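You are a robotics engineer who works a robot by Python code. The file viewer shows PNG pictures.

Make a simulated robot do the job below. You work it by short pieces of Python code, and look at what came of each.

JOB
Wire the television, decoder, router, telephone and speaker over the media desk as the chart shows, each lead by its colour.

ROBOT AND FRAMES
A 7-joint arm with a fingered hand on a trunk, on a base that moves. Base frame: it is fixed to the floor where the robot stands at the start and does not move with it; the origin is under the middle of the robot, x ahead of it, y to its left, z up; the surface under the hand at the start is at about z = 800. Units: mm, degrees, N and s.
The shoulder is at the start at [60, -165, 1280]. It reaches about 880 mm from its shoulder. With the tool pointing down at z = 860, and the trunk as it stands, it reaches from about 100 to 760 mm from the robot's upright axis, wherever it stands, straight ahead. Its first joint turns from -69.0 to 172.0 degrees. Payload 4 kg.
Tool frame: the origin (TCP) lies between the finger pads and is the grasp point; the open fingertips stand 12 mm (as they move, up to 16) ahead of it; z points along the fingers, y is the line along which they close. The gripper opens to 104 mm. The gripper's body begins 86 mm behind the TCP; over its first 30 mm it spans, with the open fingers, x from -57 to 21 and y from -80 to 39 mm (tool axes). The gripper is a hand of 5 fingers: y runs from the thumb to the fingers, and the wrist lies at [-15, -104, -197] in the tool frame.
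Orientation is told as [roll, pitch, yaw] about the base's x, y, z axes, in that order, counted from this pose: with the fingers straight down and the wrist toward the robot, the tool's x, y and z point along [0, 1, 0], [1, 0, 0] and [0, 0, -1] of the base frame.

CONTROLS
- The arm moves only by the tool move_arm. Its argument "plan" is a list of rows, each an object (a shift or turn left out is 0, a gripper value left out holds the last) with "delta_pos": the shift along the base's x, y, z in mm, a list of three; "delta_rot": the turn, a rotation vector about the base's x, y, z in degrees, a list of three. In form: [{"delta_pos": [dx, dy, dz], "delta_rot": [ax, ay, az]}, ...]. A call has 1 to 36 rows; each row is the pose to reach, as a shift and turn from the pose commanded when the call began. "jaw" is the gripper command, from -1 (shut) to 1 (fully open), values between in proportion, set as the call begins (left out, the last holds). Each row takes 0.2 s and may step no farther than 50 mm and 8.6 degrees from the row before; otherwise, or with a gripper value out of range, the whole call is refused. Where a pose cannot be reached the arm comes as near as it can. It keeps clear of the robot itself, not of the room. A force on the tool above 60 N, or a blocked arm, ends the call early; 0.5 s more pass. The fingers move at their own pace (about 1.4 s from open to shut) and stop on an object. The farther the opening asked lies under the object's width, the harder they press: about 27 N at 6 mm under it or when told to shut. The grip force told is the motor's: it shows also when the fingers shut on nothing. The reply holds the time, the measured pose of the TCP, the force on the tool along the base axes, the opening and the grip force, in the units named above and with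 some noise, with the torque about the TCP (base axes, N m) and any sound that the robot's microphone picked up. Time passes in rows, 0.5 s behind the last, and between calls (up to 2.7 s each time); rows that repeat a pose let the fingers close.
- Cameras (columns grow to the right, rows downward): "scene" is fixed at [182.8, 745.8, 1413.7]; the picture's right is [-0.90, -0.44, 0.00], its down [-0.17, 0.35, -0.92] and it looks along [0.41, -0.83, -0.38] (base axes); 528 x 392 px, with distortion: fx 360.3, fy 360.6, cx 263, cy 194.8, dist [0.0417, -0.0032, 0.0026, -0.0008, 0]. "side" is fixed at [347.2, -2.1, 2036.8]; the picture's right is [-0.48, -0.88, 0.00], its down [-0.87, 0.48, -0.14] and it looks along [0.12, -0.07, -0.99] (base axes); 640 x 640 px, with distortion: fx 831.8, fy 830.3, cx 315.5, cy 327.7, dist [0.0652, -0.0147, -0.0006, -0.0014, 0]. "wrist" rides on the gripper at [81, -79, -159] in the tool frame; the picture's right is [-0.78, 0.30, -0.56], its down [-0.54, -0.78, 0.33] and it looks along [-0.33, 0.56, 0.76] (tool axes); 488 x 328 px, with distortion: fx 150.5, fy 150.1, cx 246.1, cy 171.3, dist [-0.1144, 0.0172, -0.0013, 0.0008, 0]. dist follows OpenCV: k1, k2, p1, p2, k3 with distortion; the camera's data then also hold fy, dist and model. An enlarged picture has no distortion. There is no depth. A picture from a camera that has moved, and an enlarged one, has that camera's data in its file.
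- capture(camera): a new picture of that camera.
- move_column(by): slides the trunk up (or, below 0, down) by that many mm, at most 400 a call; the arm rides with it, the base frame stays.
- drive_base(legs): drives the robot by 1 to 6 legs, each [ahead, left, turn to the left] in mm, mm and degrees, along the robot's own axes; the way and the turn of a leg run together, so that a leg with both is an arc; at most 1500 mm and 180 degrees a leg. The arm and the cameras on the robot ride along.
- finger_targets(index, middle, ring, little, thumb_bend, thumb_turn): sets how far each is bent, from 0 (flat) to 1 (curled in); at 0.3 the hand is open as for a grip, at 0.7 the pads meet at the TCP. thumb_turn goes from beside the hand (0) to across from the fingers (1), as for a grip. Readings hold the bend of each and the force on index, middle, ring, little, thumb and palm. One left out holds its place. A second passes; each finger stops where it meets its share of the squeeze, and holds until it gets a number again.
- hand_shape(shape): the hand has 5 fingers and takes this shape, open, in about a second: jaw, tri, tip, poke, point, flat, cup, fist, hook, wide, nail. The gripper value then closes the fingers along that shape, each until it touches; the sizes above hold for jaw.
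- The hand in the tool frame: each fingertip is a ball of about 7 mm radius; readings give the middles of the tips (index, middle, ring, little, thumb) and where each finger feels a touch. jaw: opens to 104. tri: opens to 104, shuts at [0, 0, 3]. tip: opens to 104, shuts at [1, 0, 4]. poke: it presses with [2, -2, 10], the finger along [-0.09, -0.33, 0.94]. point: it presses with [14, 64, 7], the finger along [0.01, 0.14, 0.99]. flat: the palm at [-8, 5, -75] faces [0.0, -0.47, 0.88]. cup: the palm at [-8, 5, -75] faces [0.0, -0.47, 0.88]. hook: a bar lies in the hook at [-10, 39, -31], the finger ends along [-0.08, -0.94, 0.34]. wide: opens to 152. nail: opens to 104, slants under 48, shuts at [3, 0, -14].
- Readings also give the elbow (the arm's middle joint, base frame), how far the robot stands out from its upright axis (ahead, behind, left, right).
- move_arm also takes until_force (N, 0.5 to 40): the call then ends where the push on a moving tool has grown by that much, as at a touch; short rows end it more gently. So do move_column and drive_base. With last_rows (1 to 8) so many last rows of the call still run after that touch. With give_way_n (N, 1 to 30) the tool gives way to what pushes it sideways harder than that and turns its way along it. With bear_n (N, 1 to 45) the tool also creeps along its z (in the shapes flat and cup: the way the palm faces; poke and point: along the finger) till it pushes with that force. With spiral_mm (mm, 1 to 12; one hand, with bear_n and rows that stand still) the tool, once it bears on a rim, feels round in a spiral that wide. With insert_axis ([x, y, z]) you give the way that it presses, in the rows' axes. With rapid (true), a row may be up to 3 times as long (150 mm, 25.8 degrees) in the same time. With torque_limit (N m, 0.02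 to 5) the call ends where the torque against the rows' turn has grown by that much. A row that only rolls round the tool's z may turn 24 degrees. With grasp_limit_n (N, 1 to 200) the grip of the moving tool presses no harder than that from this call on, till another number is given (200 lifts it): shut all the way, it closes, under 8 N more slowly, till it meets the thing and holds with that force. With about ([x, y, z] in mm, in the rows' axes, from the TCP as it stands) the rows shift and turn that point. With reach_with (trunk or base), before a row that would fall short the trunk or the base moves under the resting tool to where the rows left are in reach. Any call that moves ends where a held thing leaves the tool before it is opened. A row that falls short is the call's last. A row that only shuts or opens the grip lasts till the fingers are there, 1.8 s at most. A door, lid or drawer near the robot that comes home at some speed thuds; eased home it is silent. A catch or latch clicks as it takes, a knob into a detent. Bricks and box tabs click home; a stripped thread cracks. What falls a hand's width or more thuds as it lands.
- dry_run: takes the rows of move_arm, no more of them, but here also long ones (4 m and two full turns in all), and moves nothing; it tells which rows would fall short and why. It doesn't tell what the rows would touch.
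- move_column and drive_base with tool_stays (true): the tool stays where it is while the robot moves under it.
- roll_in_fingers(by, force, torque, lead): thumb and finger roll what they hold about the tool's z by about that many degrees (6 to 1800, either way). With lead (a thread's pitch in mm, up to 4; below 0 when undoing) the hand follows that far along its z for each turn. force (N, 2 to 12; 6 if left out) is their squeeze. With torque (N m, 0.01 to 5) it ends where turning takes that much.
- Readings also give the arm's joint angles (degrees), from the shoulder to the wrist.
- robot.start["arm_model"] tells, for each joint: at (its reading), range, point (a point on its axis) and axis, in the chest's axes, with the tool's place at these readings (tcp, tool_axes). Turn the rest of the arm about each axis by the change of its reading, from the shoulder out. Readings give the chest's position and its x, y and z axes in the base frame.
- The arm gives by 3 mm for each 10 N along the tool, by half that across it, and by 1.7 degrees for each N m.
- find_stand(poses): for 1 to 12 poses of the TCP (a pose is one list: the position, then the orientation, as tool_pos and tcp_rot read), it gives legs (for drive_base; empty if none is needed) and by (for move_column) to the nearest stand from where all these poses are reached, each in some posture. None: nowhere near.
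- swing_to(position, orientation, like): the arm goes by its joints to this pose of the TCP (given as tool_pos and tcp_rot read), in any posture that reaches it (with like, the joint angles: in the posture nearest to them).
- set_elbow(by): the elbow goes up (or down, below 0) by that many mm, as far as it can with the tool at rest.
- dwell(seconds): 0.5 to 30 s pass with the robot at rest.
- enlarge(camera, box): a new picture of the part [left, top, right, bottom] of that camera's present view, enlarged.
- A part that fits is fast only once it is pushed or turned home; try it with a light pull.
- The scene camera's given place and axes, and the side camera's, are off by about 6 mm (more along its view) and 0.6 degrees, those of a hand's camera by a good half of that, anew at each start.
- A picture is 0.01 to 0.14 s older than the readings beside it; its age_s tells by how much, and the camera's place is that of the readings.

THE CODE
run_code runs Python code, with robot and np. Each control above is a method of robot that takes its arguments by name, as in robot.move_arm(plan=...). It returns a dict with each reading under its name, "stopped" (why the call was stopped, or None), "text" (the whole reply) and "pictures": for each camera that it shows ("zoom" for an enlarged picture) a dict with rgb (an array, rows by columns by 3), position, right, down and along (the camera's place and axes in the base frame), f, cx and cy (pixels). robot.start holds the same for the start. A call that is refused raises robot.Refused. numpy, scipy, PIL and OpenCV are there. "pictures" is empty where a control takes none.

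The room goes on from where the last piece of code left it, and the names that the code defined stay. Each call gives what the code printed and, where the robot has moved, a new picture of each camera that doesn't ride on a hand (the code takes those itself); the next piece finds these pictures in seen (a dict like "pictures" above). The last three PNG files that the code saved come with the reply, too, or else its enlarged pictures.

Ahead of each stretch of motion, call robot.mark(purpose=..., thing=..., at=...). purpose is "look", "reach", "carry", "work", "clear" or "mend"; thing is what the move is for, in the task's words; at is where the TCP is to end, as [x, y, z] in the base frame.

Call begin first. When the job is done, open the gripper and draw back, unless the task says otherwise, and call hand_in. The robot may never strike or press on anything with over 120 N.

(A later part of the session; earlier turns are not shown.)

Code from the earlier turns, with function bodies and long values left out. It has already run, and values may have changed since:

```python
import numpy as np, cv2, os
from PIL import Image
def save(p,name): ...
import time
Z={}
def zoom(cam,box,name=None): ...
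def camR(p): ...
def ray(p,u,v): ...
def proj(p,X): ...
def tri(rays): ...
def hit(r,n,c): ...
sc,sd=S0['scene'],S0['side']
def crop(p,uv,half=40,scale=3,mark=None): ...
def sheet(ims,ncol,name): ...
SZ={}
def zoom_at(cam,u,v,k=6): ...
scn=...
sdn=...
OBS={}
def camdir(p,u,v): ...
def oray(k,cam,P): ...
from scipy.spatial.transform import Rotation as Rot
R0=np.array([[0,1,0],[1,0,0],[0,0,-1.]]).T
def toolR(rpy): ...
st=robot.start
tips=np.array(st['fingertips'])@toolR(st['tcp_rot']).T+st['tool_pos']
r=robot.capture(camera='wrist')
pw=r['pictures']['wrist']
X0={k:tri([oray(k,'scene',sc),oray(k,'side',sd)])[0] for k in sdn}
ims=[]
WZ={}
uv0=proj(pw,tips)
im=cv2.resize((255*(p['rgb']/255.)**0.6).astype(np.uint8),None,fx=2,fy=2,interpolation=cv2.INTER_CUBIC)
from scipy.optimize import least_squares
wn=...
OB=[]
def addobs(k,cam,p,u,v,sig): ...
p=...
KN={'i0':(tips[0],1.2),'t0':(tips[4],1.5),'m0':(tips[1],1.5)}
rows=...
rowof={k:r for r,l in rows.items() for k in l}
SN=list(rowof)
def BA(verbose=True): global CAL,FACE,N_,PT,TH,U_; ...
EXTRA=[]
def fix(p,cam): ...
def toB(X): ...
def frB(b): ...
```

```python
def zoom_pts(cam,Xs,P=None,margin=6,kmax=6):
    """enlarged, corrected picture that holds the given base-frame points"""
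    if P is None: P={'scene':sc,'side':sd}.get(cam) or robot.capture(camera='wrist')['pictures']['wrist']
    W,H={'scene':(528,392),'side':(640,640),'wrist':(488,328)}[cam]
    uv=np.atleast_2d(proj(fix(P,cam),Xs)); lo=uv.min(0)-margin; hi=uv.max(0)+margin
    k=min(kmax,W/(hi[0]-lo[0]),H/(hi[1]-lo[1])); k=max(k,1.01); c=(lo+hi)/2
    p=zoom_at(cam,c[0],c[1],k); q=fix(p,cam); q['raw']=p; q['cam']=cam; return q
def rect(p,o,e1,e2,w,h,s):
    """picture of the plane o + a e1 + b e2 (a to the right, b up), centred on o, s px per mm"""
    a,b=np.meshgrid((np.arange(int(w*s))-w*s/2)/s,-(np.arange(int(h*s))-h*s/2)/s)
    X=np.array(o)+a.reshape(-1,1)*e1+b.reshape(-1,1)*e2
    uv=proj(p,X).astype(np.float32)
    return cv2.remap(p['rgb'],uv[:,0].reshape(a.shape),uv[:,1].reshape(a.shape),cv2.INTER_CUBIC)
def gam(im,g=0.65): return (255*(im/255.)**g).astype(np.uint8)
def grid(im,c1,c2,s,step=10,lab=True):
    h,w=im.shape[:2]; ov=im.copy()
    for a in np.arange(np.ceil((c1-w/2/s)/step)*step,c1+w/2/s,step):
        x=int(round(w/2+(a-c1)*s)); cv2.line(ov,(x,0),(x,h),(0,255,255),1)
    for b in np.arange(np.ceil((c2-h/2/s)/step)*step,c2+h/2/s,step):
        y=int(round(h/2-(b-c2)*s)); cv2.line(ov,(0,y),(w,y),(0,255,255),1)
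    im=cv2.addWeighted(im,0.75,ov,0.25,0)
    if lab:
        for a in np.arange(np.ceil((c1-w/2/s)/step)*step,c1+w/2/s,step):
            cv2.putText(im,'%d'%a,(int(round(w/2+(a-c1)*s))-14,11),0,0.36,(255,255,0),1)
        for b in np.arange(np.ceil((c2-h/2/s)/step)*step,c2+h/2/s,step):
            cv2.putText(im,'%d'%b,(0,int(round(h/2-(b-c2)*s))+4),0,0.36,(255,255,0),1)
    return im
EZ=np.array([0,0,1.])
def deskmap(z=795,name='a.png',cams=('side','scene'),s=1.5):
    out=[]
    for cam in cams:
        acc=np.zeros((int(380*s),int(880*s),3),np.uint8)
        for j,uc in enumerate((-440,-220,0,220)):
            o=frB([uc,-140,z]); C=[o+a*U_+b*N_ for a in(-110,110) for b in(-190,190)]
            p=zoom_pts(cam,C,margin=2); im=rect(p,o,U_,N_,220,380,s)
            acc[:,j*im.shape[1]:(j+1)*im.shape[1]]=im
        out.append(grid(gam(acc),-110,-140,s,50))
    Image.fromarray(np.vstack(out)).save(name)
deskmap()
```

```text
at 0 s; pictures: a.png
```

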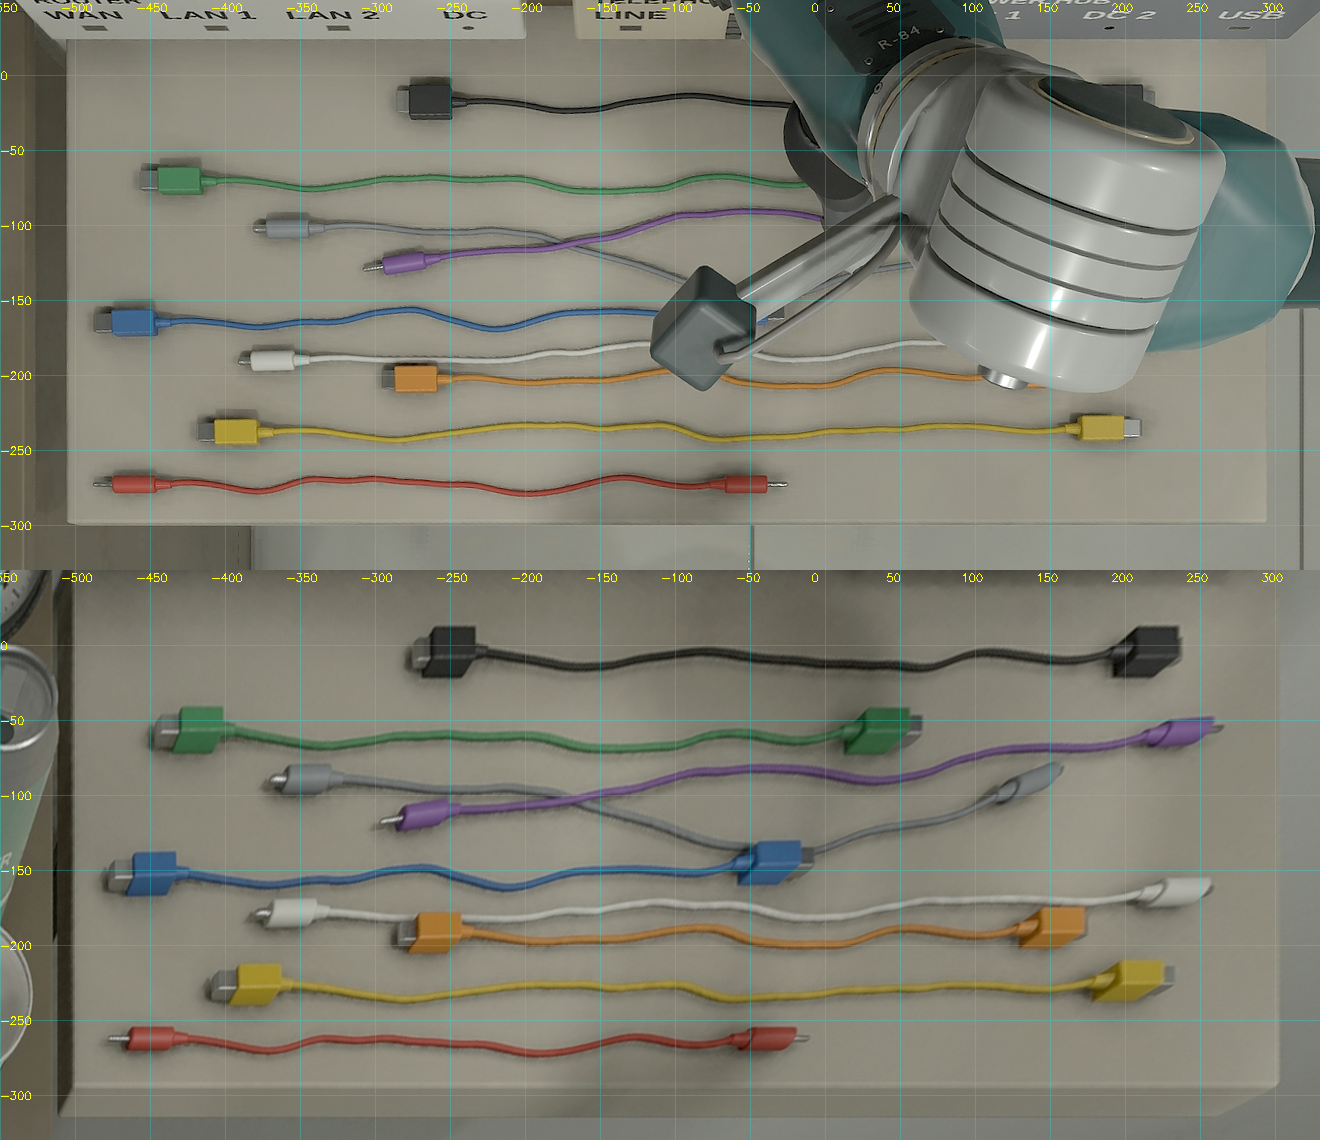

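```python
PL={'blackL':(-263,-20),'greenL':(-430,-71),'greyL':(-357,-103),'purpleL':(-279,-126),'blueL':(-459,-165),'whiteL':(-367,-190),'orangeL':(-272,-202),'yellowL':(-392,-237),'redL':(-458,-272),'redR':(-52,-272),'yellowR':(184,-234)}
def pair(keys,z=812,name='a.png',s=5,w=60,h=36,cams=('side','scene')):
    ims=[]
    for k in keys:
        o=frB([*PL[k],z])
        for cam in cams:
            p=zoom_pts(cam,[o]); im=grid(gam(rect(p,o,U_,N_,w,h,s)),PL[k][0],PL[k][1],s,10); ims.append(im)
    sheet(ims,4,name)
pair(list(PL)[:10],z=807,name='a.png')
```

```text
at 0 s; pictures: a.png
```

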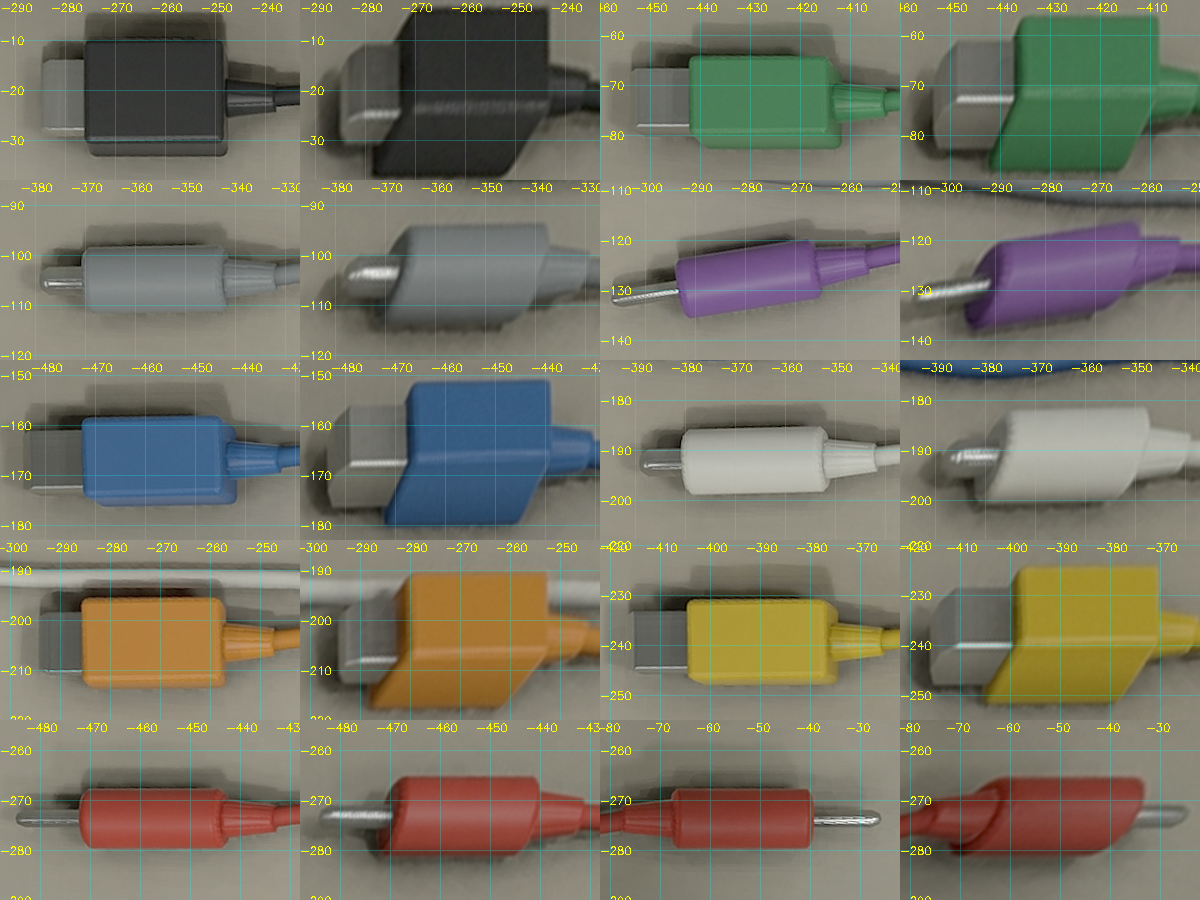

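```python
robot.mark(purpose='reach',thing='plug of the first lead',at=[502,-144,1316])
r=robot.hand_shape(shape='tip'); print(r['text']); LAST=r
p=zoom('scene',[265,20,365,100]); Image.fromarray(cv2.resize(gam(p['rgb']),None,fx=2,fy=2,interpolation=cv2.INTER_CUBIC)).save('a.png'); Z['tip_sc']=p
p=zoom('wrist',[200,110,380,280]); Image.fromarray(cv2.resize(gam(p['rgb']),None,fx=2,fy=2,interpolation=cv2.INTER_CUBIC)).save('b.png'); Z['tip_w']=p
```

```text
time: 0.9
tool_pos: [501.8, -143.6, 1316.5]
tcp_rot: [0.1, 0.1, -0.1]
contact_force: [-0.9, 0.3, -1.2]
ft_torque: [-0.01, -0.01, 0.03]
finger_gap: 102.9
finger_force: 0.1
shape: tip
bend: [0.31, 0.9, 0.92, 0.92, 0.3, 0.97]
finger forces: [0.0, 0.0, 0.0, 0.0, 0.0, 0.0]
fingertips: [[0.8, 57.9, 2.6], [-8.6, -4.6, -42.2], [-24.7, -8.8, -50.4], [-37.1, -9.6, -54.3], [0.7, -59.2, 2.0]]
joint angles: [93.1, 43.2, -48.5, 110.7, -108.2, 113.0, -125.2]
elbow: [316.9, -386.0, 1306.2]
trunk travel left (down, up): [-775.0, 135.0]
robot x, y, heading: [-0.1, -1.2, -0.0]
stands out: [569.0, 240.0, 240.0, 470.0]
chest position: [2.9, -2.7, 1280.2]
chest axes: [[1.0, 0.0, -0.0024], [0.0, 1.0, 0.0026], [0.0024, -0.0026, 1.0]]
at 1 s; pictures: scene, side, a.png, b.png
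```

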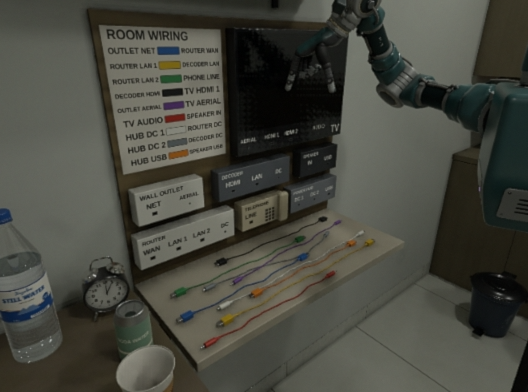

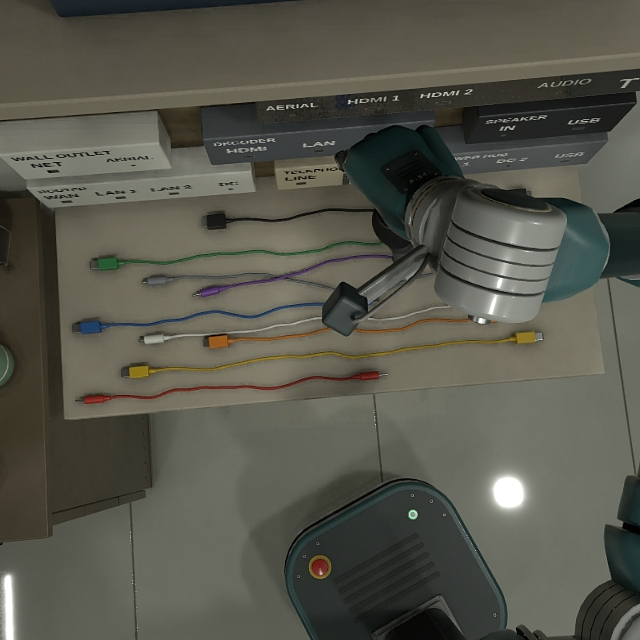

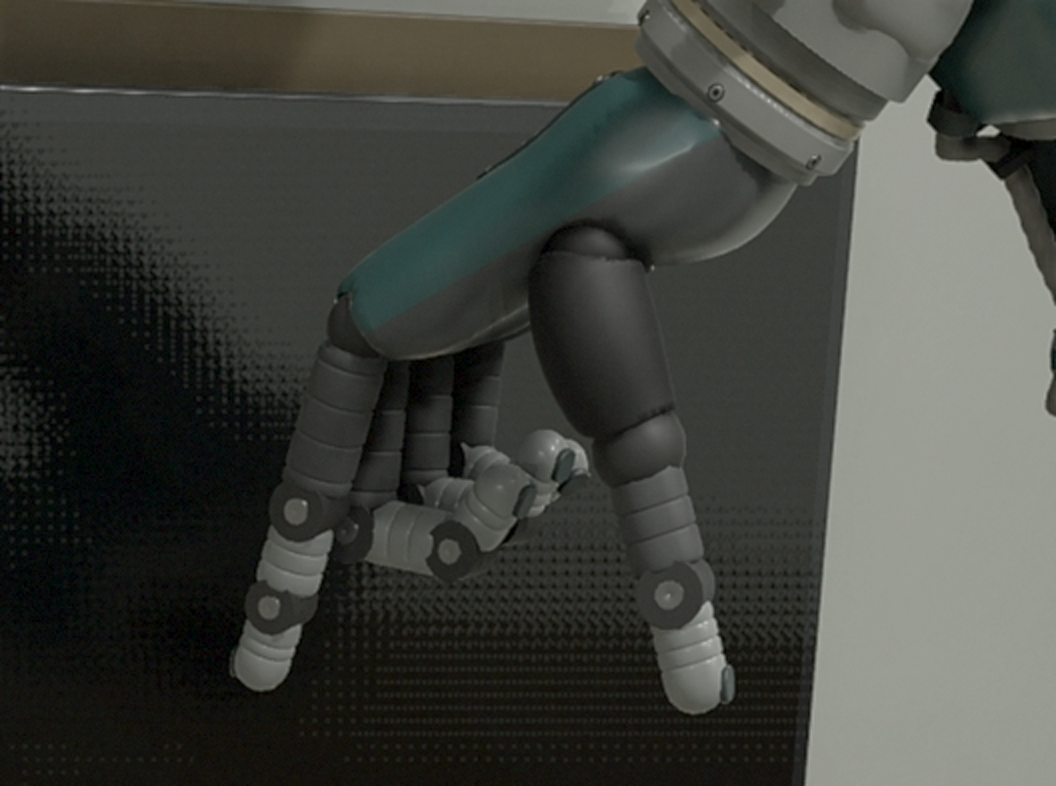

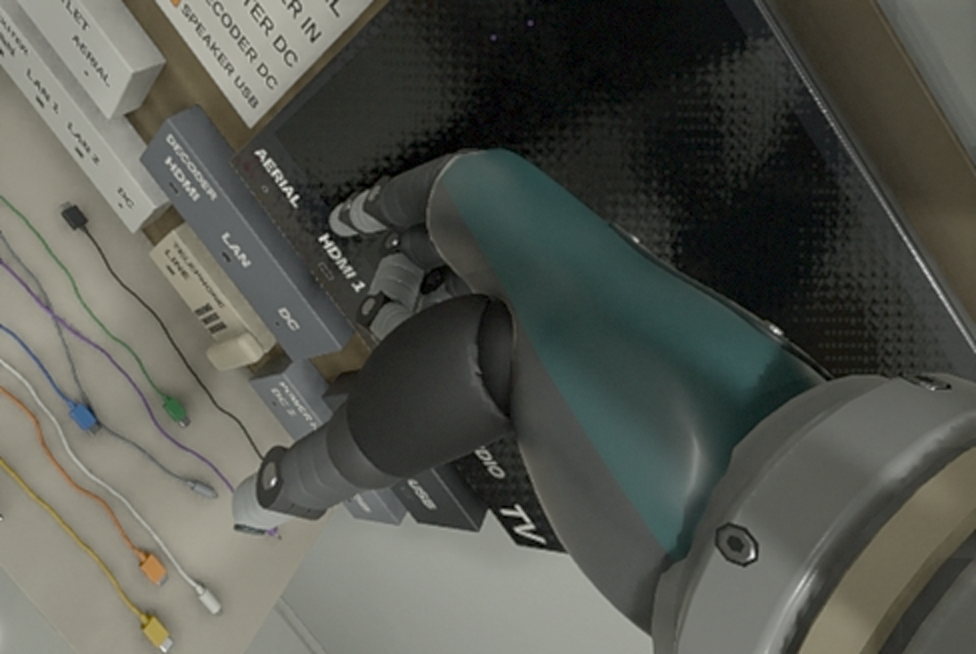

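```python
def pose(r): return np.array(r['tool_pos'],float),toolR(r['tcp_rot'])
Pt,Rt=pose(LAST); p=fix(Z['tip_sc'],'scene')
def ontool(p,u,v,x): 
    X=hit(ray(p,u,v),Rt[:,0],Rt[:,0]@Pt+x); return Rt.T@(X-Pt)
for k,(u,v,x) in {'iTip':(261,663,1),'iDIP':(268,607,11),'iPIP':(296,511,13),'iMCP':(355,320,10),'mPIP':(347,532,-1),'mDIP':(448,551,-1),'mDIPlow':(448,581,-8),'mPIPlow':(352,561,-8),'ringlow':(512,541,-25),'tTip':(694,684,1),'tIP':(668,595,9),'back':(340,288,8),'flangeR':(862,140,-15),'flangeL':(636,40,-15),'heel':(720,255,-10)}.items(): print(k,ontool(p,u/2,v/2,x))
scf,sdf=fix(sc,'scene'),fix(sd,'side'); pwf=fix(pw,'wrist')
for k,(a,b) in {'bottlecap':((1,215),(92,3)),'cantop':((129,308),(76,102)),'clocktop':((101,258),(129,84)),'cup':((146,368),(5,102)),'bottlebase':((37,347),(108,84))}.items():
    X,e=tri([ray(scf,*a),ray(pwf,*b)]); print(k,toB(X),e[0])
print('table corner',toB(hit(ray(sdf,50,535),EZ,830)),toB(hit(ray(sdf,42,200),EZ,830)))
print('floor pts',toB(hit(ray(sdf,152,487),EZ,0)),toB(hit(ray(sdf,50,508),EZ,0)))
print('bin',toB(hit(ray(scf,490,335),EZ,0)),'cabinet',toB(hit(ray(scf,430,272),EZ,0)),toB(hit(ray(scf,470,290),EZ,0)), 'wall',toB(hit(ray(scf,330,345),EZ,0)))
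print('robot',toB([0,0,0]))
for k,uv in {'routerBL':(139,270),'routerTL':(132,237),'routerBR':(234,236),'outletBL':(138,226),'outletTL':(132,191),'outletTR':(203,177),'TVBL':(238,156),'TVTL':(234,28),'TVTR':(349,38),'phoneH':(285,205)}.items(): print(k,toB(hit(ray(scf,*uv),N_,FACE)))
```

```text
iTip [ 1.   56.39  2.81]
iDIP [ 11.    50.58 -12.23]
iPIP [ 13.    42.75 -35.92]
iMCP [ 10.    29.73 -80.83]
mPIP [ -1.    34.37 -30.26]
mDIP [ -1.     6.86 -26.58]
mDIPlow [ -8.     9.09 -18.74]
mPIPlow [ -8.    35.51 -22.67]
ringlow [-25.    -1.55 -27.68]
tTip [  1.   -59.77   2.32]
tIP [  9.   -54.08 -19.14]
back [  8.    34.79 -88.11]
flangeR [ -15.    -86.27 -120.66]
flangeL [ -15.    -29.8  -143.12]
heel [-10.   -55.52 -95.7 ]
bottlecap [-740.93  -64.52 1126.13] 3.844580110773338
cantop [-593.98 -217.68  936.88] 4.133829753609174
clocktop [-592.75  -46.68  968.62] 0.26501483366730777
cup [-623.6  -347.17  918.27] 4.731114640744803
bottlebase [-747.4   -65.39  824.98] 0.3698313772455356
table corner [-519.88 -458.96  830.  ] [-512.92   25.35  830.  ]
floor pts [-538.66 -431.29    0.  ] [-780.17 -458.32    0.  ]
bin [1114.48 -420.54    0.  ] cabinet [1416.13   54.98    0.  ] [1424.42 -193.52    0.  ] wall [405.6  54.    0. ]
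robot [   0.   -686.59    0.  ]
routerBL [-499.82    0.    871.14]
routerTL [-504.77    0.    970.78]
routerBR [-198.21    0.    864.32]
outletBL [-486.33   -0.    995.45]
outletTL [-488.32   -0.   1090.54]
outletTR [-293.73   -0.   1081.82]
TVBL [-174.76   -0.   1119.2 ]
TVTL [-175.72    0.   1453.59]
TVTR [ 284.16    0.   1434.24]
phoneH [ 16.71   0.   909.04]
at 1 s; pictures: none, as the robot has not moved
```

```python
AM=robot.start['arm_model']
Q0=np.radians(AM['at']); AX=np.array(AM['axis'],float); AX/=np.linalg.norm(AX,axis=1)[:,None]; PP=np.array(AM['point'],float); RNG=np.radians(np.array(AM['range']))
T0p=np.array(AM['tcp'],float); T0R=np.array(AM['tool_axes'],float).T; uu,_,vv=np.linalg.svd(T0R); T0R=uu@vv
def rod(a,t):
    K=np.array([[0,-a[2],a[1]],[a[2],0,-a[0]],[-a[1],a[0],0]]); return np.eye(3)+np.sin(t)*K+(1-np.cos(t))*K@K
def fk(q):
    R=np.eye(3);t=np.zeros(3);pts=[];axs=[]
    for i in range(7):
        pts.append(R@PP[i]+t);axs.append(R@AX[i])
        Ri=rod(AX[i],q[i]-Q0[i]); t=t+R@(PP[i]-Ri@PP[i]); R=R@Ri
    return R@T0p+t,R@T0R,np.array(pts),np.array(axs)
def logR(R): return Rot.from_matrix(R).as_rotvec()
def chestT(stand):
    x,y,h,z=stand; Rz=rod(EZ,np.radians(h)); return np.array([x,y,z])+Rz@np.array([3,-1.5,0]),Rz
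def ik(P,R,q,it=60,center=0.0,qref=None):
    q=q.copy(); mid=RNG.mean(1) if qref is None else qref; half=(RNG[:,1]-RNG[:,0])/2
    for k in range(it):
        p,r,pts,axs=fk(q); e=np.r_[(P-p)/300,logR(R@r.T)]
        J=np.vstack([np.cross(axs,p-pts).T/300,axs.T])
        Jp=J.T@np.linalg.inv(J@J.T+1e-3*np.eye(6)); dq=Jp@e
        if center and k<it-8:
            g=((q-mid)/half)**5/half; dq-=center*(np.eye(7)-np.linalg.pinv(J)@J)@g
        m=np.abs(dq).max()
        if m>0.3: dq*=0.3/m
        q=np.clip(q+dq,RNG[:,0],RNG[:,1])
        if not center and np.linalg.norm(e)<1e-4: break
    p,r,_,_=fk(q); return q,np.linalg.norm(P-p)+300*np.linalg.norm(logR(R@r.T))
def margin(q): return np.degrees(np.minimum(q-RNG[:,0],RNG[:,1]-q)).min()
def graspR(f,kind,th=45,up=EZ):
    """tool axes for a plug that points along f; A: index side forward, B: index side back"""
    f=np.array(f,float);f/=np.linalg.norm(f); up=up-f*(up@f); up=up/np.linalg.norm(up); c,s=np.cos(np.radians(th)),np.sin(np.radians(th))
    z=c*f-s*up; x=(s*f+c*up)*(1 if kind=='A' else -1); return np.array([x,np.cross(z,x),z]).T
def standB(u,n,hrel,z): 
    X=frB([u,n,0]); return (X[0],X[1],np.degrees(TH)+hrel,z)
rs=np.random.RandomState(0)
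def sols(P,R,stand,n=12):
    c,Rc=chestT(stand); out=[]
    for i in range(n):
        q=RNG[:,0]+(RNG[:,1]-RNG[:,0])*(0.1+0.8*rs.rand(7)) if i else Q0
        q,e=ik(Rc.T@(P-c),Rc.T@R,q,50,0.15)
        if e<2 and not any(np.abs(q-o).max()<0.5 for o in out): out.append(q)
    return sorted(out,key=lambda q:-margin(q))
st0=(0,0,0,1280)
tests={'A pick L':(frB([-367,-190,808]),graspR(-U_,'A')),'B pick L':(frB([-367,-190,808]),graspR(-U_,'B')),'B pick R':(frB([200,-190,808]),graspR(U_,'B')),'A pick R':(frB([200,-190,808]),graspR(U_,'A')),
'A ins RDC':(frB([-230,-15,891]),graspR(N_,'A')),'B ins RDC':(frB([-230,-15,891]),graspR(N_,'B')),'A ins DC1':(frB([84,-15,891]),graspR(N_,'A')),'B ins DC1':(frB([84,-15,891]),graspR(N_,'B'))}
for stand in (st0,standB(-150,-620,10,1200)):
  print(stand)
  for k,(P,R) in tests.items():
    c,Rc=chestT(stand)
    print(k)
    for q in sols(P,R,stand)[:3]: print('    ',np.degrees(q).round(),round(margin(q)),'elbow',toB(c+Rc@fk(q)[2][3]).round())
```

```text
(0, 0, 0, 1280)
A pick L
     [ 13. -13. -19.  73. -11. -33.  64.] 10 elbow [  14. -515.  962.]
     [  76.    1. -138.   73.    2.  -45. -172.] 0 elbow [ -13. -270. 1183.]
B pick L
B pick R
     [-12.   9.   3. 107. -42. -74.  13.] 32 elbow [ 194. -590.  948.]
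     [ -3.  44. -31. 107. -19. -94.  46.] 21 elbow [ 331. -468. 1028.]
     [ 44.  59. -95. 107.   8. -97.  79.] 18 elbow [ 331. -332. 1143.]
A pick R
     [ 72.  -9. 131.  59.  28.  77.  16.] 14 elbow [ -40. -291. 1166.]
     [  63.   39. -109.   59.   93. -104. -118.] 11 elbow [ 211. -263. 1150.]
     [ 35.  -9.  48.  59. 103. 113.   0.] 2 elbow [   7. -395. 1011.]
A ins RDC
B ins RDC
     [ 48.  27. -64.  76.  26. -34. -24.] 50 elbow [ 156. -291. 1082.]
     [  78.   27. -115.   76.   11.  -24.   33.] 32 elbow [ 132. -233. 1211.]
     [  89.   20. -136.   76.   -4.  -23.   66.] 11 elbow [  89. -228. 1264.]
A ins DC1
     [ 16.  -2.   7.  89. 127.  78. -58.] 21 elbow [  73. -466.  959.]
     [ 16.  -5.  10.  89. -56. -75. 120.] 18 elbow [  56. -471.  961.]
     [  28.   35.  -41.   89.  -11. -100.  156.] 15 elbow [ 236. -357. 1035.]
B ins DC1
     [ 61.  72. -96.  92.  60.  -1. -40.] 51 elbow [ 371. -339. 1219.]
     [  71.   71. -109.   92.  -71.   -2.   94.] 38 elbow [ 366. -330. 1233.]
     [  13.   10.   30.   92.   46.  -73. -112.] 33 elbow [ 153. -452.  961.]
(np.float64(121.5635173173206), np.float64(110.25732823753985), np.float64(-13.853810049213315), 1200)
A pick L
     [ 15.  18. -53. 109.  -2. -52.  89.] 35 elbow [  72. -423.  886.]
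     [ -2.  -1. -31. 109.   1. -52.  56.] 22 elbow [ -14. -531.  860.]
B pick L
     [ 48.  14. -63.  71. -77.  80.  35.] 35 elbow [  23. -271.  984.]
     [  51.   16.  -69.   71.  108.  -77. -146.] 26 elbow [  28. -261.  998.]
B pick R
     [-20.  55. -12. 124. -12. -84.  35.] 20 elbow [ 281. -531. 1008.]
     [-20.  16.  12. 124. -24. -71.  -5.] 20 elbow [ 114. -604.  888.]
     [  54.   77. -103.  124.    2.  -87.   70.] 20 elbow [ 310. -403. 1143.]
A pick R
     [ 31. -15.  46.  83.  92. 106. -27.] 8 elbow [-105. -366.  923.]
     [  30.  -15.   44.   83.  -86. -107.  153.] 8 elbow [-101. -368.  920.]
     [  71.   53. -110.   83.   83. -110. -120.] 5 elbow [ 219. -283. 1124.]
A ins RDC
     [  91.    1. -125.   81.   61.  -99. -158.] 14 elbow [ -70. -200. 1198.]
     [  84.    5. -114.   81. -131.  106.   16.] 9 elbow [ -46. -198. 1156.]
     [ 27. -17. -28.  81. 122. 101. -50.] 6 elbow [-131. -392.  920.]
B ins RDC
     [ 30.  25. -36. 104.  35. -56. -53.] 40 elbow [ 105. -342.  938.]
     [ 59.  42. -78. 104.  33. -38. -18.] 40 elbow [ 169. -268. 1069.]
     [  95.   36. -125.  104.    9.  -26.   36.] 22 elbow [ 133. -220. 1214.]
A ins DC1
     [ 11.   0.   7. 110. -40. -80. 100.] 23 elbow [ -10. -449.  871.]
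     [  66.   59.  -93.  110. -161.   97.   -5.] 3 elbow [ 246. -311. 1121.]
     [  88.   55. -121.  110.   29.  -92. -172.] 0 elbow [ 229. -281. 1185.]
B ins DC1
     [ 23.  77. -41.  99. -68.  27.  76.] 45 elbow [ 315. -427. 1125.]
     [ 50.  80. -73.  99. -55.  21.  68.] 45 elbow [ 316. -414. 1157.]
     [  11.   26.   23.   99.   64.  -81. -106.] 34 elbow [ 139. -431.  907.]
at 1 s; pictures: none, as the robot has not moved
```

```python
def rpy(R): return Rot.from_matrix(R@R0.T).as_euler('xyz',degrees=True)
def P6(P,R): return [float(v) for v in list(P)+list(rpy(R))]
def dirB(deg): a=np.radians(deg); return np.cos(a)*N_-np.sin(a)*U_   # deg to the left of the board normal
poses={'pickL':(frB([-262,-28,808]),graspR(dirB(70),'A',42)),'insL':(frB([-195,-15,1016]),graspR(N_,'A',42)),'pickR':(frB([130,-50,808]),graspR(dirB(-70),'B',42)),'insR':(frB([-45,-15,1136]),graspR(N_,'B',42))}
print(robot.find_stand(poses=[P6(*v) for v in poses.values()]))
Pt,Rt=pose(LAST)
P,R=poses['pickL']
d=robot.dry_run(plan=[{'delta_pos':list(P+[0,0,80]-Pt),'delta_rot':list(np.degrees(logR(R@Rt.T)))}]); print(d)
print([m for m in dir(robot) if not m.startswith('_')])
```

```text
{'stopped': None, 'text': 'legs: [[75.0, 75.0, 0.0]]\nby: 0.0', 'legs': [[75.0, 75.0, 0.0]], 'by': 0.0, 'pictures': {}}
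{'stopped': None, 'text': 'would fall short: row 1 (row 1: joint 3, 5 at its end (1 is at the shoulder); short by 40.0 mm and 5.0 degrees; another posture of the arm reaches the last pose; with reach_with the robot looks for a place from which the rows are in reach)\nfingertips at the last pose, as now bent (base frame): [[751.0, -64.0, 887.0], [679.0, -50.0, 910.0], [664.0, -59.0, 904.0], [655.0, -67.0, 897.0], [666.0, 16.0, 887.0]]', 'would fall short': 'row 1 (row 1: joint 3, 5 at its end (1 is at the shoulder); short by 40.0 mm and 5.0 degrees; another posture of the arm reaches the last pose; with reach_with the robot looks for a place from which the rows are in reach)', 'fingertips at the last pose, as now bent (base frame)': [[751.0, -64.0, 887.0], [679.0, -50.0, 910.0], [664.0, -59.0, 904.0], [655.0, -67.0, 897.0], [666.0, 16.0, 887.0]], 'pictures': {}}
['Refused', 'start']
at 1 s; pictures: scene, side
```

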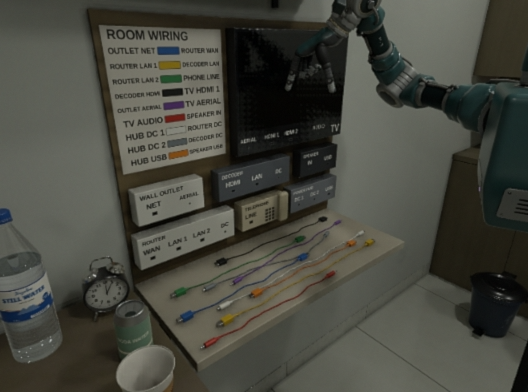

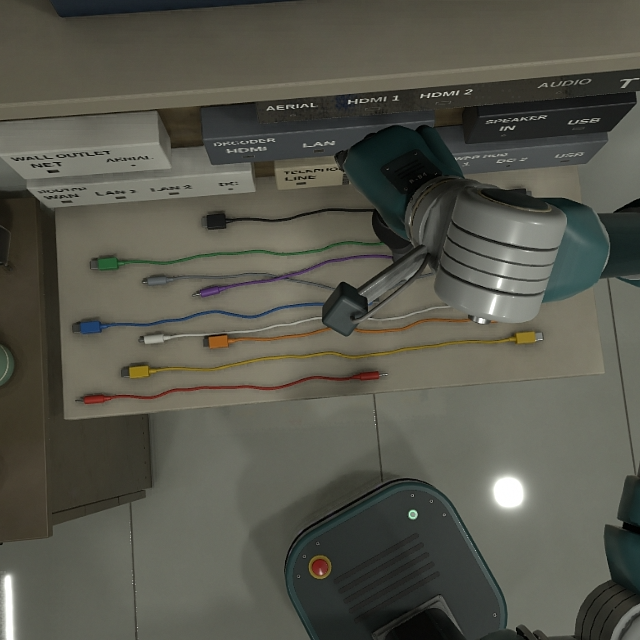

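```python
pz,Rz0,ptz,axz=fk(np.zeros(7)); print(pz,Rz0,ptz,axz,sep='\n')
SH=ptz[1]; WR0=ptz[5]; WT=Rz0.T@(WR0-pz); print(WT)
def rodv(a,t):
    K=np.array([[0,-a[2],a[1]],[a[2],0,-a[0]],[-a[1],a[0],0]]); t=np.asarray(t)[...,None,None]
    return np.eye(3)+np.sin(t)*K+(1-np.cos(t))*(K@K)
def ang(a,v,w):
    v=v-a*(v@a)[...,None]; w=w-a*(w@a)[...,None]; return np.arctan2(np.cross(v,w)@a,(v*w).sum(-1))
def dec3(R,a1,a2,a3,sgn):
    w=R@a3  # R1 R2 a3 = w
    A=a1@(a3-a2*(a2@a3)); B=a1@np.cross(a2,a3); C=w@a1-(a1@a2)*(a2@a3)
    ph=np.arctan2(B,A); t2=ph+sgn*np.arccos(np.clip(C/np.hypot(A,B),-1,1)); t2=(t2+np.pi)%(2*np.pi)-np.pi
    R2=rodv(a2,t2); t1=ang(a1,R2@a3,w); R3=np.swapaxes(rodv(a1,t1)@R2,-1,-2)@R
    t3=ang(a3,np.broadcast_to(a2,w.shape),R3@a2); return np.stack([t1,t2,t3],-1)
_q4=np.radians(np.linspace(12,150,400)); _w=ptz[3]+rodv(axz[3],_q4)@(WR0-ptz[3])-SH; _d=np.linalg.norm(_w,axis=1)
PSI=np.radians(np.arange(-180,180,4.))
def ikall(P,R,stand):
    c,Rc=chestT(stand); P=Rc.T@(P-c); R=Rc.T@R; W=P+R@WT-SH; d=np.linalg.norm(W)
    if d>_d.max() or d<_d.min(): return np.zeros((0,7)),np.zeros((0,3))
    q4=np.interp(-d,-_d,_q4); R4=rod(axz[3],q4); w=ptz[3]+R4@(WR0-ptz[3])-SH
    a=w/np.linalg.norm(w); b=W/d; ax=np.cross(a,b); Ra=rod(ax/np.linalg.norm(ax),np.arccos(np.clip(a@b,-1,1)))
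    Rs=rodv(b,PSI)@Ra; El=(SH+Rs@(ptz[3]-SH))@Rc.T+c
    Rw=np.swapaxes(Rs@R4,-1,-2)@R@Rz0.T; Q=[];E=[]
    for s1 in(1,-1):
        a_=dec3(Rs,*axz[:3],s1)
        for s2 in(1,-1):
            Q.append(np.c_[a_,np.full(len(PSI),q4),dec3(Rw,*axz[4:],s2)]);E.append(El)
    Q=np.vstack(Q);E=np.vstack(E); ok=((Q>RNG[:,0])&(Q<RNG[:,1])).all(1); return Q[ok],E[ok]
def margv(Q): return np.degrees(np.minimum(Q-RNG[:,0],RNG[:,1]-Q)).min(-1)
Q,E=ikall(*poses['insR'],standB(-170,-620,10,1250)); print(len(Q)); 
c,Rc=chestT(standB(-170,-620,10,1250)); print(max(np.linalg.norm(c+Rc@fk(q)[0]-poses['insR'][0]) for q in Q))
def best(P,R,stand,branch=-1):
    Q,E=ikall(P,R,stand)
    if not len(Q): return -99,None,None
    Eb=toB(E); c,Rc=chestT(stand); Ec=(E-c)@Rc
    m=margv(Q)
    clear=np.maximum(Eb[:,2]-801,-298-Eb[:,1])-65; clear=np.minimum(clear,-Eb[:,1]-130)
    body=np.maximum(Ec[:,0]-130,-Ec[:,1]-150)-60
    m=np.minimum(m,np.minimum(clear,body)/2)
    if branch: m=np.where(Q[:,5]*branch>-0.5,m,-99)
    i=m.argmax(); return m[i],Q[i],Eb[i]
SOC={k:toB(PT[k]) for k in SN}
def insP(k,kind,th=42,back=15): return frB(SOC[k]-[0,back,0]),graspR(N_,kind,th)
def pickP(u,n,deg,kind,th=42): return frB([u,n,808]),graspR(dirB(deg),kind,th)
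jobs={'black':[pickP(-262,-28,70,'A'),insP('DHDMI','A'),pickP(130,-50,-70,'B'),insP('HDMI1','B')],
'purple':[pickP(-280,-127,98,'A'),insP('OAER','A'),pickP(30,-80,-90,'B'),insP('TAER','B')],
'grey':[pickP(122,-100,-65,'B'),insP('DC2','B'),pickP(-250,-100,90,'A'),insP('DDC','A')],
'green':[pickP(-428,-72,90,'A'),insP('LAN2','A'),pickP(22,-70,-90,'B'),insP('LINE','B')],
'greenX':[pickP(22,-70,-90,'B'),insP('LAN2','B'),pickP(-428,-72,90,'A'),insP('LINE','A')],
'blueA':[pickP(-458,-166,90,'A'),insP('WAN','A'),pickP(-150,-150,-95,'B'),insP('NET','B')],
'blueA2':[pickP(-53,-158,-90,'B'),insP('WAN','B'),pickP(-458,-166,90,'A'),insP('NET','A')],
'blueB':[pickP(-458,-166,90,'B'),insP('WAN','B'),pickP(-150,-150,-95,'B'),insP('NET','B')],
'whiteB':[pickP(-367,-191,90,'B'),insP('RDC','B'),pickP(220,-181,-90,'B'),insP('DC1','B')],
'yellowB':[pickP(-390,-238,90,'B'),insP('LAN1','B'),pickP(100,-220,-100,'B'),insP('DLAN','B')],
'orange':[pickP(137,-196,-90,'B'),insP('HUSB','B'),pickP(-90,-170,100,'A'),insP('SUSB','A')],
'red':[pickP(-54,-273,-90,'B'),insP('SIN','B'),pickP(-130,-200,110,'A'),insP('AUDIO','A')]}
import itertools
t=time.time()
STS=list(itertools.product((-250,-200,-125,-50,50),(-660,-600,-540),(-20,0,24,45),(1150,1250,1350)))
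TAB={}
for j,L in jobs.items():
    TAB[j]=np.array([[best(P,R,standB(*s))[0] for P,R in L] for s in STS])
    o=np.argsort(-TAB[j].min(1))[:3]; print(j,[(STS[i],TAB[j][i].round().tolist()) for i in o])
print(time.time()-t)
```

```text
[  23.71 -149.01 -880.03]
[[ 0.   0.8 -0.6]
 [ 1.  -0.  -0. ]
 [-0.  -0.6 -0.8]]
[[  56.8   -91.6     0.3 ]
 [  56.82 -161.6     0.48]
 [  57.01 -161.9  -101.55]
 [  77.67 -162.54 -339.45]
 [  57.91 -162.84 -441.94]
 [  58.48 -163.42 -659.53]
 [  58.63 -163.55 -714.55]]
[[ 0. -1.  0.]
 [-1. -0. -0.]
 [ 0. -0. -1.]
 [-0. -1.  0.]
 [ 0. -0. -1.]
 [-0. -1.  0.]
 [ 0. -0. -1.]]
[ -14.98 -104.39 -197.27]
102
0.12145603736020527
black [((-250, -660, 45, 1250), [44.0, 21.0, 50.0, 32.0]), ((-250, -660, 0, 1350), [31.0, 20.0, 61.0, 49.0]), ((-200, -540, 0, 1150), [29.0, 19.0, 22.0, 24.0])]
purple [((-250, -660, 24, 1350), [65.0, 18.0, 49.0, 33.0]), ((-125, -660, 45, 1350), [57.0, 17.0, 39.0, 23.0]), ((-250, -660, 45, 1250), [41.0, 16.0, 41.0, 27.0])]
grey [((-200, -600, 24, 1350), [49.0, 27.0, 56.0, 25.0]), ((-250, -540, 0, 1350), [49.0, 26.0, 56.0, 25.0]), ((-125, -660, 45, 1350), [48.0, 29.0, 53.0, 24.0])]
green [((-200, -660, 45, 1350), [57.0, 22.0, 47.0, 51.0]), ((-250, -660, 45, 1350), [58.0, 22.0, 46.0, 44.0]), ((-125, -660, 45, 1350), [48.0, 21.0, 39.0, 48.0])]
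greenX [((-250, -660, 45, 1350), [46.0, 48.0, 58.0, 28.0]), ((-250, -660, 45, 1250), [42.0, 34.0, 47.0, 26.0]), ((-200, -660, 45, 1350), [47.0, 50.0, 57.0, 26.0])]
blueA [((-250, -660, 45, 1350), [52.0, 18.0, 25.0, 38.0]), ((-250, -660, 45, 1250), [35.0, 17.0, 18.0, 30.0]), ((-250, -600, 45, 1350), [45.0, 17.0, 21.0, 28.0])]
blueA2 [((-200, -660, 45, 1350), [32.0, 62.0, 47.0, 17.0]), ((-250, -660, 45, 1350), [38.0, 56.0, 52.0, 17.0]), ((-250, -600, 24, 1350), [34.0, 53.0, 45.0, 16.0])]
blueB [((-200, -660, 45, 1350), [20.0, 62.0, 21.0, 43.0]), ((-250, -660, 45, 1350), [17.0, 56.0, 25.0, 38.0]), ((-250, -660, 45, 1250), [17.0, 43.0, 18.0, 30.0])]
whiteB [((-250, -660, 24, 1150), [26.0, 32.0, 28.0, 48.0]), ((-250, -660, 45, 1150), [26.0, 26.0, 30.0, 33.0]), ((-125, -600, 24, 1250), [24.0, 34.0, 24.0, 39.0])]
yellowB [((-250, -660, 0, 1150), [27.0, 43.0, 24.0, 44.0]), ((-125, -660, 24, 1250), [23.0, 51.0, 23.0, 31.0]), ((-200, -660, 45, 1250), [23.0, 40.0, 24.0, 28.0])]
orange [((-50, -660, 24, 1350), [34.0, 34.0, 59.0, 37.0]), ((-125, -660, 0, 1250), [33.0, 41.0, 50.0, 31.0]), ((-125, -540, -20, 1350), [38.0, 30.0, 56.0, 36.0])]
red [((-250, -660, 24, 1350), [32.0, 42.0, 49.0, 36.0]), ((-250, -660, 0, 1350), [30.0, 43.0, 56.0, 35.0]), ((-250, -600, 0, 1350), [30.0, 47.0, 61.0, 32.0])]
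25.461336374282837
at 1 s; pictures: none, as the robot has not moved
```

```python
use=['black','purple','grey','green','blueA','whiteB','yellowB','orange','red']
M=np.stack([TAB[j].min(1) for j in use],1)
for i in np.argsort(-np.sort(M,1)[:,:3].mean(1))[:8]: print(STS[i],M[i].round())
S1=standB(-210,-650,24,1330); print(S1)
for j in use:
    print(j)
    for P,R in jobs[j]:
        m,q,e=best(P,R,S1); print('   ',round(m),None if q is None else (np.degrees(q).round(),e.round()))
print(robot.find_stand(poses=[P6(*v) for v in jobs['black']+jobs['purple']+jobs['green']])['text'])
```

```text
(-200, -660, 45, 1250) [13. 15. 21. 16. 13. 18. 23. 21. 17.]
(-250, -660, 24, 1250) [13. 15. 24. 18. 12. 14. 20. 16. 20.]
(-200, -600, 24, 1250) [11. 14. 16. 13.  9. 22. 20. 22. 16.]
(-200, -660, 24, 1250) [15. 14. 19. 17.  3. 16. 22. 28. 18.]
(-250, -600, 24, 1250) [11. 13. 16.  8. 12. 20. 22. 23. 15.]
(-125, -660, 45, 1250) [15. 12. 22. 18.  8. 21. 22. 24.  9.]
(-250, -660, 24, 1150) [12. 10. 15. 17.  9. 26. 15. 18.  4.]
(-200, -660, 24, 1150) [12.  8. 12. 15.  6. 23. 13. 15.  7.]
(np.float64(118.39037406966595), np.float64(177.26427684684353), np.float64(0.14618995078668462), 1330)
black
    54 (array([  7.,  31., -28.,  79., -11., -22., 112.]), array([  44., -410., 1039.]))
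    17 (array([  93.,   33., -130.,   99.,   50.,  -98., -152.]), array([ -49., -190., 1336.]))
    61 (array([ 21.,  68., -72.,  83., -14., -54.,  68.]), array([ 172., -351., 1197.]))
    33 (array([ -1., 113., -28., 111.,  25.,   9.,  12.]), array([ 195., -382., 1456.]))
purple
    59 (array([ 12.,  47., -50.,  85.,  10.,  -4.,  97.]), array([ 107., -375., 1095.]))
    17 (array([  91.,    9., -128.,   77.,   63.,  -98., -155.]), array([-187., -204., 1325.]))
    43 (array([ -2.,  26.,  -9.,  85., -33., -72.,  29.]), array([  43., -459., 1023.]))
    28 (array([-24., 118.,  -4., 116., -34.,  -6.,  78.]), array([ 156., -332., 1467.]))
grey
    52 (array([ 23.,  72., -84.,  92., -20., -58.,  77.]), array([ 185., -354., 1219.]))
    27 (array([  -3.,   40.,   40.,   58.,   89.,  -72., -145.]), array([ 121., -433., 1077.]))
    60 (array([  5.,  45., -39.,  84.,  12.,  -7.,  94.]), array([ 109., -399., 1083.]))
    26 (array([  5.,  17.,   8., 111., -34., -88., 117.]), array([ -12., -445., 1009.]))
green
    46 (array([ 29.,  27., -60.,  69., -10., -18., 121.]), array([ -22., -327., 1063.]))
    18 (array([  74.,    9., -128.,   64.,   51.,  -92., -154.]), array([-182., -219., 1228.]))
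    43 (array([  1.,  25., -10.,  83., -33., -72.,  29.]), array([  36., -449., 1022.]))
    51 (array([   2.,   57.,  -25.,   93., -112.,   16.,  102.]), array([ 160., -392., 1138.]))
blueA
    41 (array([ 21.,  25., -62.,  82., -23., -30., 129.]), array([ -16., -365., 1040.]))
    -99 None
    18 (array([  66.,   25., -127.,   83.,   41.,  -97.,   99.]), array([ -83., -219., 1191.]))
    51 (array([ 55.,  34., -71.,  93.,  21., -44., -11.]), array([ -26., -234., 1171.]))
whiteB
    8 (array([ 70., -15., 137.,  56., -82., -92., 133.]), array([-277., -277., 1205.]))
    50 (array([ 54.,  59., -95.,  94., -21., -18.,  38.]), array([ 108., -273., 1217.]))
    48 (array([-18.,  71., -40.,  94., -11., -67.,  77.]), array([ 214., -419., 1212.]))
    38 (array([  -9.,   37.,   31.,   74.,   90.,  -60., -134.]), array([ 118., -463., 1066.]))
yellowB
    9 (array([  22.,   21.,  -35.,   67.,   89.,  -83., -163.]), array([ -41., -357., 1040.]))
    60 (array([ 50.,  37., -82.,  84.,   2., -28.,   9.]), array([   0., -252., 1151.]))
    38 (array([-25.,  23.,   2., 102., -37., -77.,  35.]), array([  83., -576., 1038.]))
    37 (array([  16.,   82.,  -41.,  107., -117.,   12.,  131.]), array([ 208., -364., 1278.]))
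orange
    40 (array([-26.,  52., -19., 101., -21., -75.,  57.]), array([ 188., -489., 1131.]))
    11 (array([   8.,   50.,   42.,   31.,   88.,  -79., -161.]), array([ 142., -380., 1125.]))
    61 (array([ 21.,  71., -84.,  83.,  56.,  29.,  67.]), array([ 184., -357., 1212.]))
    44 (array([-20.,  45.,  29., 100.,  -1., -67., 125.]), array([ 167., -487., 1105.]))
red
    25 (array([-21.,  19., -23., 108., -49., -90.,  39.]), array([  51., -576., 1022.]))
    48 (array([ -18.,   49.,   40.,   82.,   97.,  -65., -122.]), array([ 179., -466., 1125.]))
    58 (array([ 24.,  69., -86.,  86.,  44.,  26.,  72.]), array([ 176., -350., 1205.]))
    30 (array([ 15.,  19.,  42., 114., -18., -85.,  80.]), array([ -11., -387., 1030.]))
legs: [[150.0, 75.0, 0.0]]
by: -100.0
at 1 s; pictures: scene, side
```

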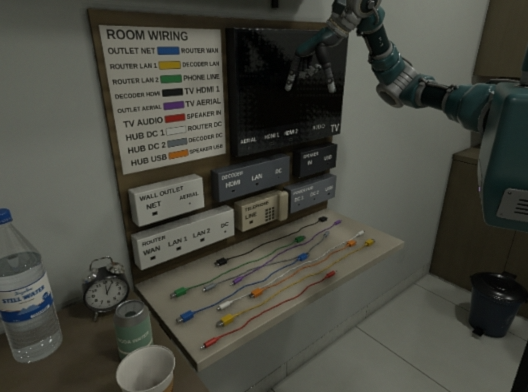

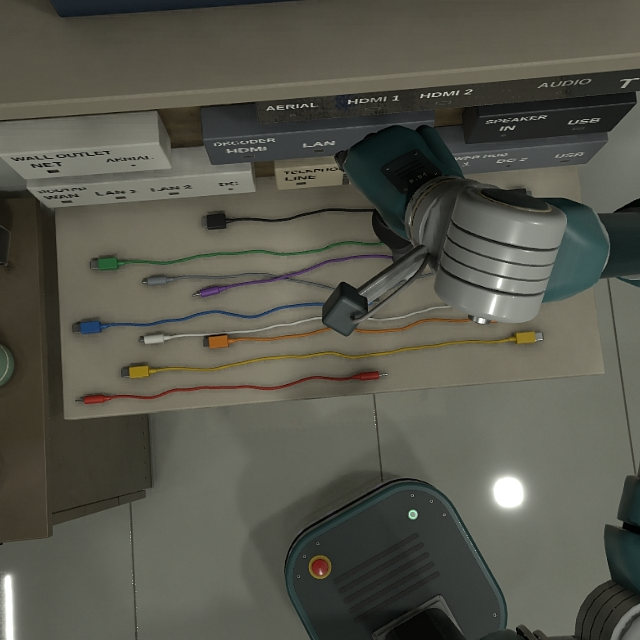

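```python
def interp(wps,dp=60,da=10):
    out=[wps[0]]
    for (P1,R1),(P2,R2) in zip(wps[:-1],wps[1:]):
        w=logR(R2@R1.T); n=max(1,int(np.ceil(max(np.linalg.norm(P2-P1)/dp,np.degrees(np.linalg.norm(w))/da))))
        for i in range(1,n+1): out.append((P1+(P2-P1)*i/n,Rot.from_rotvec(w*i/n).as_matrix()@R1))
    return out
def scoreQ(Q,E,stand):
    Eb=toB(E); c,Rc=chestT(stand); Ec=(E-c)@Rc
    clear=np.maximum(Eb[:,2]-801,-298-Eb[:,1])-65; clear=np.minimum(clear,-Eb[:,1]-110)
    body=np.maximum(Ec[:,0]-130,-Ec[:,1]-150)-60
    return np.minimum(margv(Q),np.minimum(clear,body)/2)
def dp(path,stand,q0=None,jump=28):
    Qs=[];back=[];V=None
    for P,R in path:
        Q,E=ikall(P,R,stand)
        if not len(Q): return -99,None
        s=scoreQ(Q,E,stand)
        if V is None:
            V=s if q0 is None else np.where(np.abs(Q-q0).max(1)<np.radians(jump),s,-99); back.append(None)
        else:
            D=np.degrees(np.abs(Q[:,None]-Qs[-1][None]).max(2)); W=np.where(D<jump,V[None]-D*1e-3,-99); j=W.argmax(1); V=np.minimum(W.max(1),s); back.append(j)
        Qs.append(Q)
    i=V.argmax(); v=V[i]; out=[]
    for k in range(len(path)-1,-1,-1):
        out.append(Qs[k][i]); 
        if k: i=back[k][i]
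    return v,np.degrees(np.array(out[::-1]))
def legpath(pk,ins): return interp([pk,(pk[0]+[0,0,70]-N_*30,pk[1]),(ins[0]-N_*70,ins[1]),ins],80,12)
t=time.time()
STS=[s for s in itertools.product((-380,-300,-230,-150,-50),(-760,-700,-640,-570,-500),(-20,0,24,45),(1100,1200,1300,1400)) if np.hypot(max(s[0]+520,0),max(-459-s[1],0))>295]
for nm,(pk,ins) in {'blackL-DHDMI 42':(pickP(-262,-28,70,'A'),insP('DHDMI','A')),'blackL-DHDMI 52':(pickP(-262,-28,70,'A',52),insP('DHDMI','A',52)),'blackL-HDMI1':(pickP(-262,-28,70,'A'),insP('HDMI1','A')),'greenL-LAN2':(pickP(-428,-72,90,'A',50),insP('LAN2','A',50))}.items():
    path=legpath(pk,ins); out=[]
    for s in STS:
        if best(*ins,standB(*s),0)[0]<8: continue
        out.append((dp(path,standB(*s)),s))
    out.sort(key=lambda o:-o[0][0]); print(nm,len(out))
    for (v,q),s in out[:7]: print('  ',s,round(v),q[0].round(),q[-1].round())
print(time.time()-t)
```

```text
blackL-DHDMI 42 173
   (-380, -760, 45, 1300) 28 [-10.  33.  33.  63.  78. -27.   9.] [  3.  30.  31.  99. -24. -86. 117.]
   (-380, -760, 24, 1300) 25 [ 29.  53. -58.  57.  43.   2.  89.] [ 24.  32.  -8.  89. -21. -90. 128.]
   (-300, -700, 45, 1400) 24 [-9. 38. -4. 57. 40.  4. 69.] [ -4.  27.  13.  99. -29. -89. 139.]
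   (-380, -760, 24, 1200) 23 [  9.  41.  -1.  76.  55. -32.  45.] [ 33.  17.   9.  95. -35. -92. 102.]
   (-380, -760, 45, 1200) 23 [-13.  32.  43.  82.  59. -41.  30.] [ 27.  18.  45. 105. -40. -84.  86.]
   (-300, -700, 24, 1400) 23 [ 15.  30. -29.  48. -12.   2. 114.] [ 19.  26. -21.  89. -27. -92. 144.]
   (-380, -760, -20, 1100) 22 [  73.   12.  -90.   54.  -97.   20. -124.] [  95.   -1.  -93.   58. -141.   85.  -32.]
blackL-DHDMI 52 167
   (-380, -760, 45, 1200) 26 [-10.  32.  43.  85.  44. -50.  35.] [ 36.  17.  47. 100. -47. -89.  75.]
   (-380, -760, 45, 1100) 24 [  92.  106. -117.   95. -133.   20.  -79.] [   4.  117.  -20.   99. -116.   83.  -21.]
   (-300, -760, 45, 1400) 24 [  5.  43. -18.  46.  17.  -4.  95.] [  9.  31.  13.  84. -22. -90. 128.]
   (-300, -760, 0, 1100) 24 [  83.   31. -105.   75. -133.   29.  -73.] [ 112.   11. -121.   65. -109.   86.  -25.]
   (-380, -760, 0, 1100) 24 [  83.   40. -105.   74. -122.   23.  -87.] [ 113.   21. -121.   71. -113.   83.  -28.]
   (-380, -760, 45, 1300) 24 [-10.  34.  31.  68.  53. -31.  28.] [ 13.  26.  36.  95. -28. -90. 101.]
   (-230, -760, 0, 1100) 23 [  90.   20. -117.   72. -136.   28.  -56.] [ 111.    0. -121.   56. -105.   88.  -25.]
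blackL-HDMI1 237
   (-380, -760, -20, 1100) 32 [  73.   12.  -90.   54.  -97.   20. -124.] [ 115.    9. -112.   52. -114.   69.  -45.]
   (-380, -760, 24, 1300) 32 [ 14.  36.  -8.  57.  77. -20.  17.] [ 35.  21.  32.  94. -29. -80.  83.]
   (-380, -760, 45, 1300) 29 [-10.  33.  33.  63.  78. -27.   9.] [ 16.  34.  59.  99. -20. -82.  81.]
   (-380, -760, 24, 1200) 28 [  9.  41.  -1.  76.  55. -32.  45.] [ 52.  17.  35.  93. -39. -84.  68.]
   (-380, -760, 24, 1100) 28 [ 20.  68. -29.  88.  53. -25.  81.] [-17. 116.  19.  88.  58. -78. 143.]
   (-380, -760, 0, 1100) 27 [ 65.  42. -80.  74.  59. -22.  80.] [ 120.   40. -115.   73.   57.  -78.  140.]
   (-300, -760, -20, 1100) 27 [  73.    5.  -91.   54. -118.   21. -101.] [ 106.    4.  -90.   53. -133.   83.  -45.]
greenL-LAN2 109
   (-380, -760, 45, 1400) 28 [ 15.  49. -47.  47.  26.   9.  95.] [ 15.  23.   9.  61. -34. -73. 143.]
   (-380, -760, 45, 1300) 25 [  3.  62. -33.  74.  29.  -6.  95.] [ 12.  31.   6.  79. -23. -89. 136.]
   (-300, -760, 45, 1400) 23 [ 21.  42. -46.  46.  31.   2.  85.] [ 24.  17.   4.  52. -39. -76. 147.]
   (-380, -760, 0, 1100) 22 [  76.   28.  -94.   74. -112.   25. -109.] [ 100.    5. -124.   62. -116.   82.  -12.]
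   (-300, -700, 45, 1400) 21 [  4.  38. -26.  63.   7.  -7.  95.] [ 13.  20.  -3.  69. -32. -86. 151.]
   (-380, -760, 24, 1300) 21 [ 43.  46. -74.  64.  48.  -7.  76.] [ 36.  25. -35.  65. -14. -89. 146.]
   (-230, -760, 24, 1300) 20 [ 54.  27. -88.  53.  18. -13. 116.] [ 49.   3. -33.  39. -26. -87. 151.]
27.459954261779785
at 1 s; pictures: none, as the robot has not moved
```

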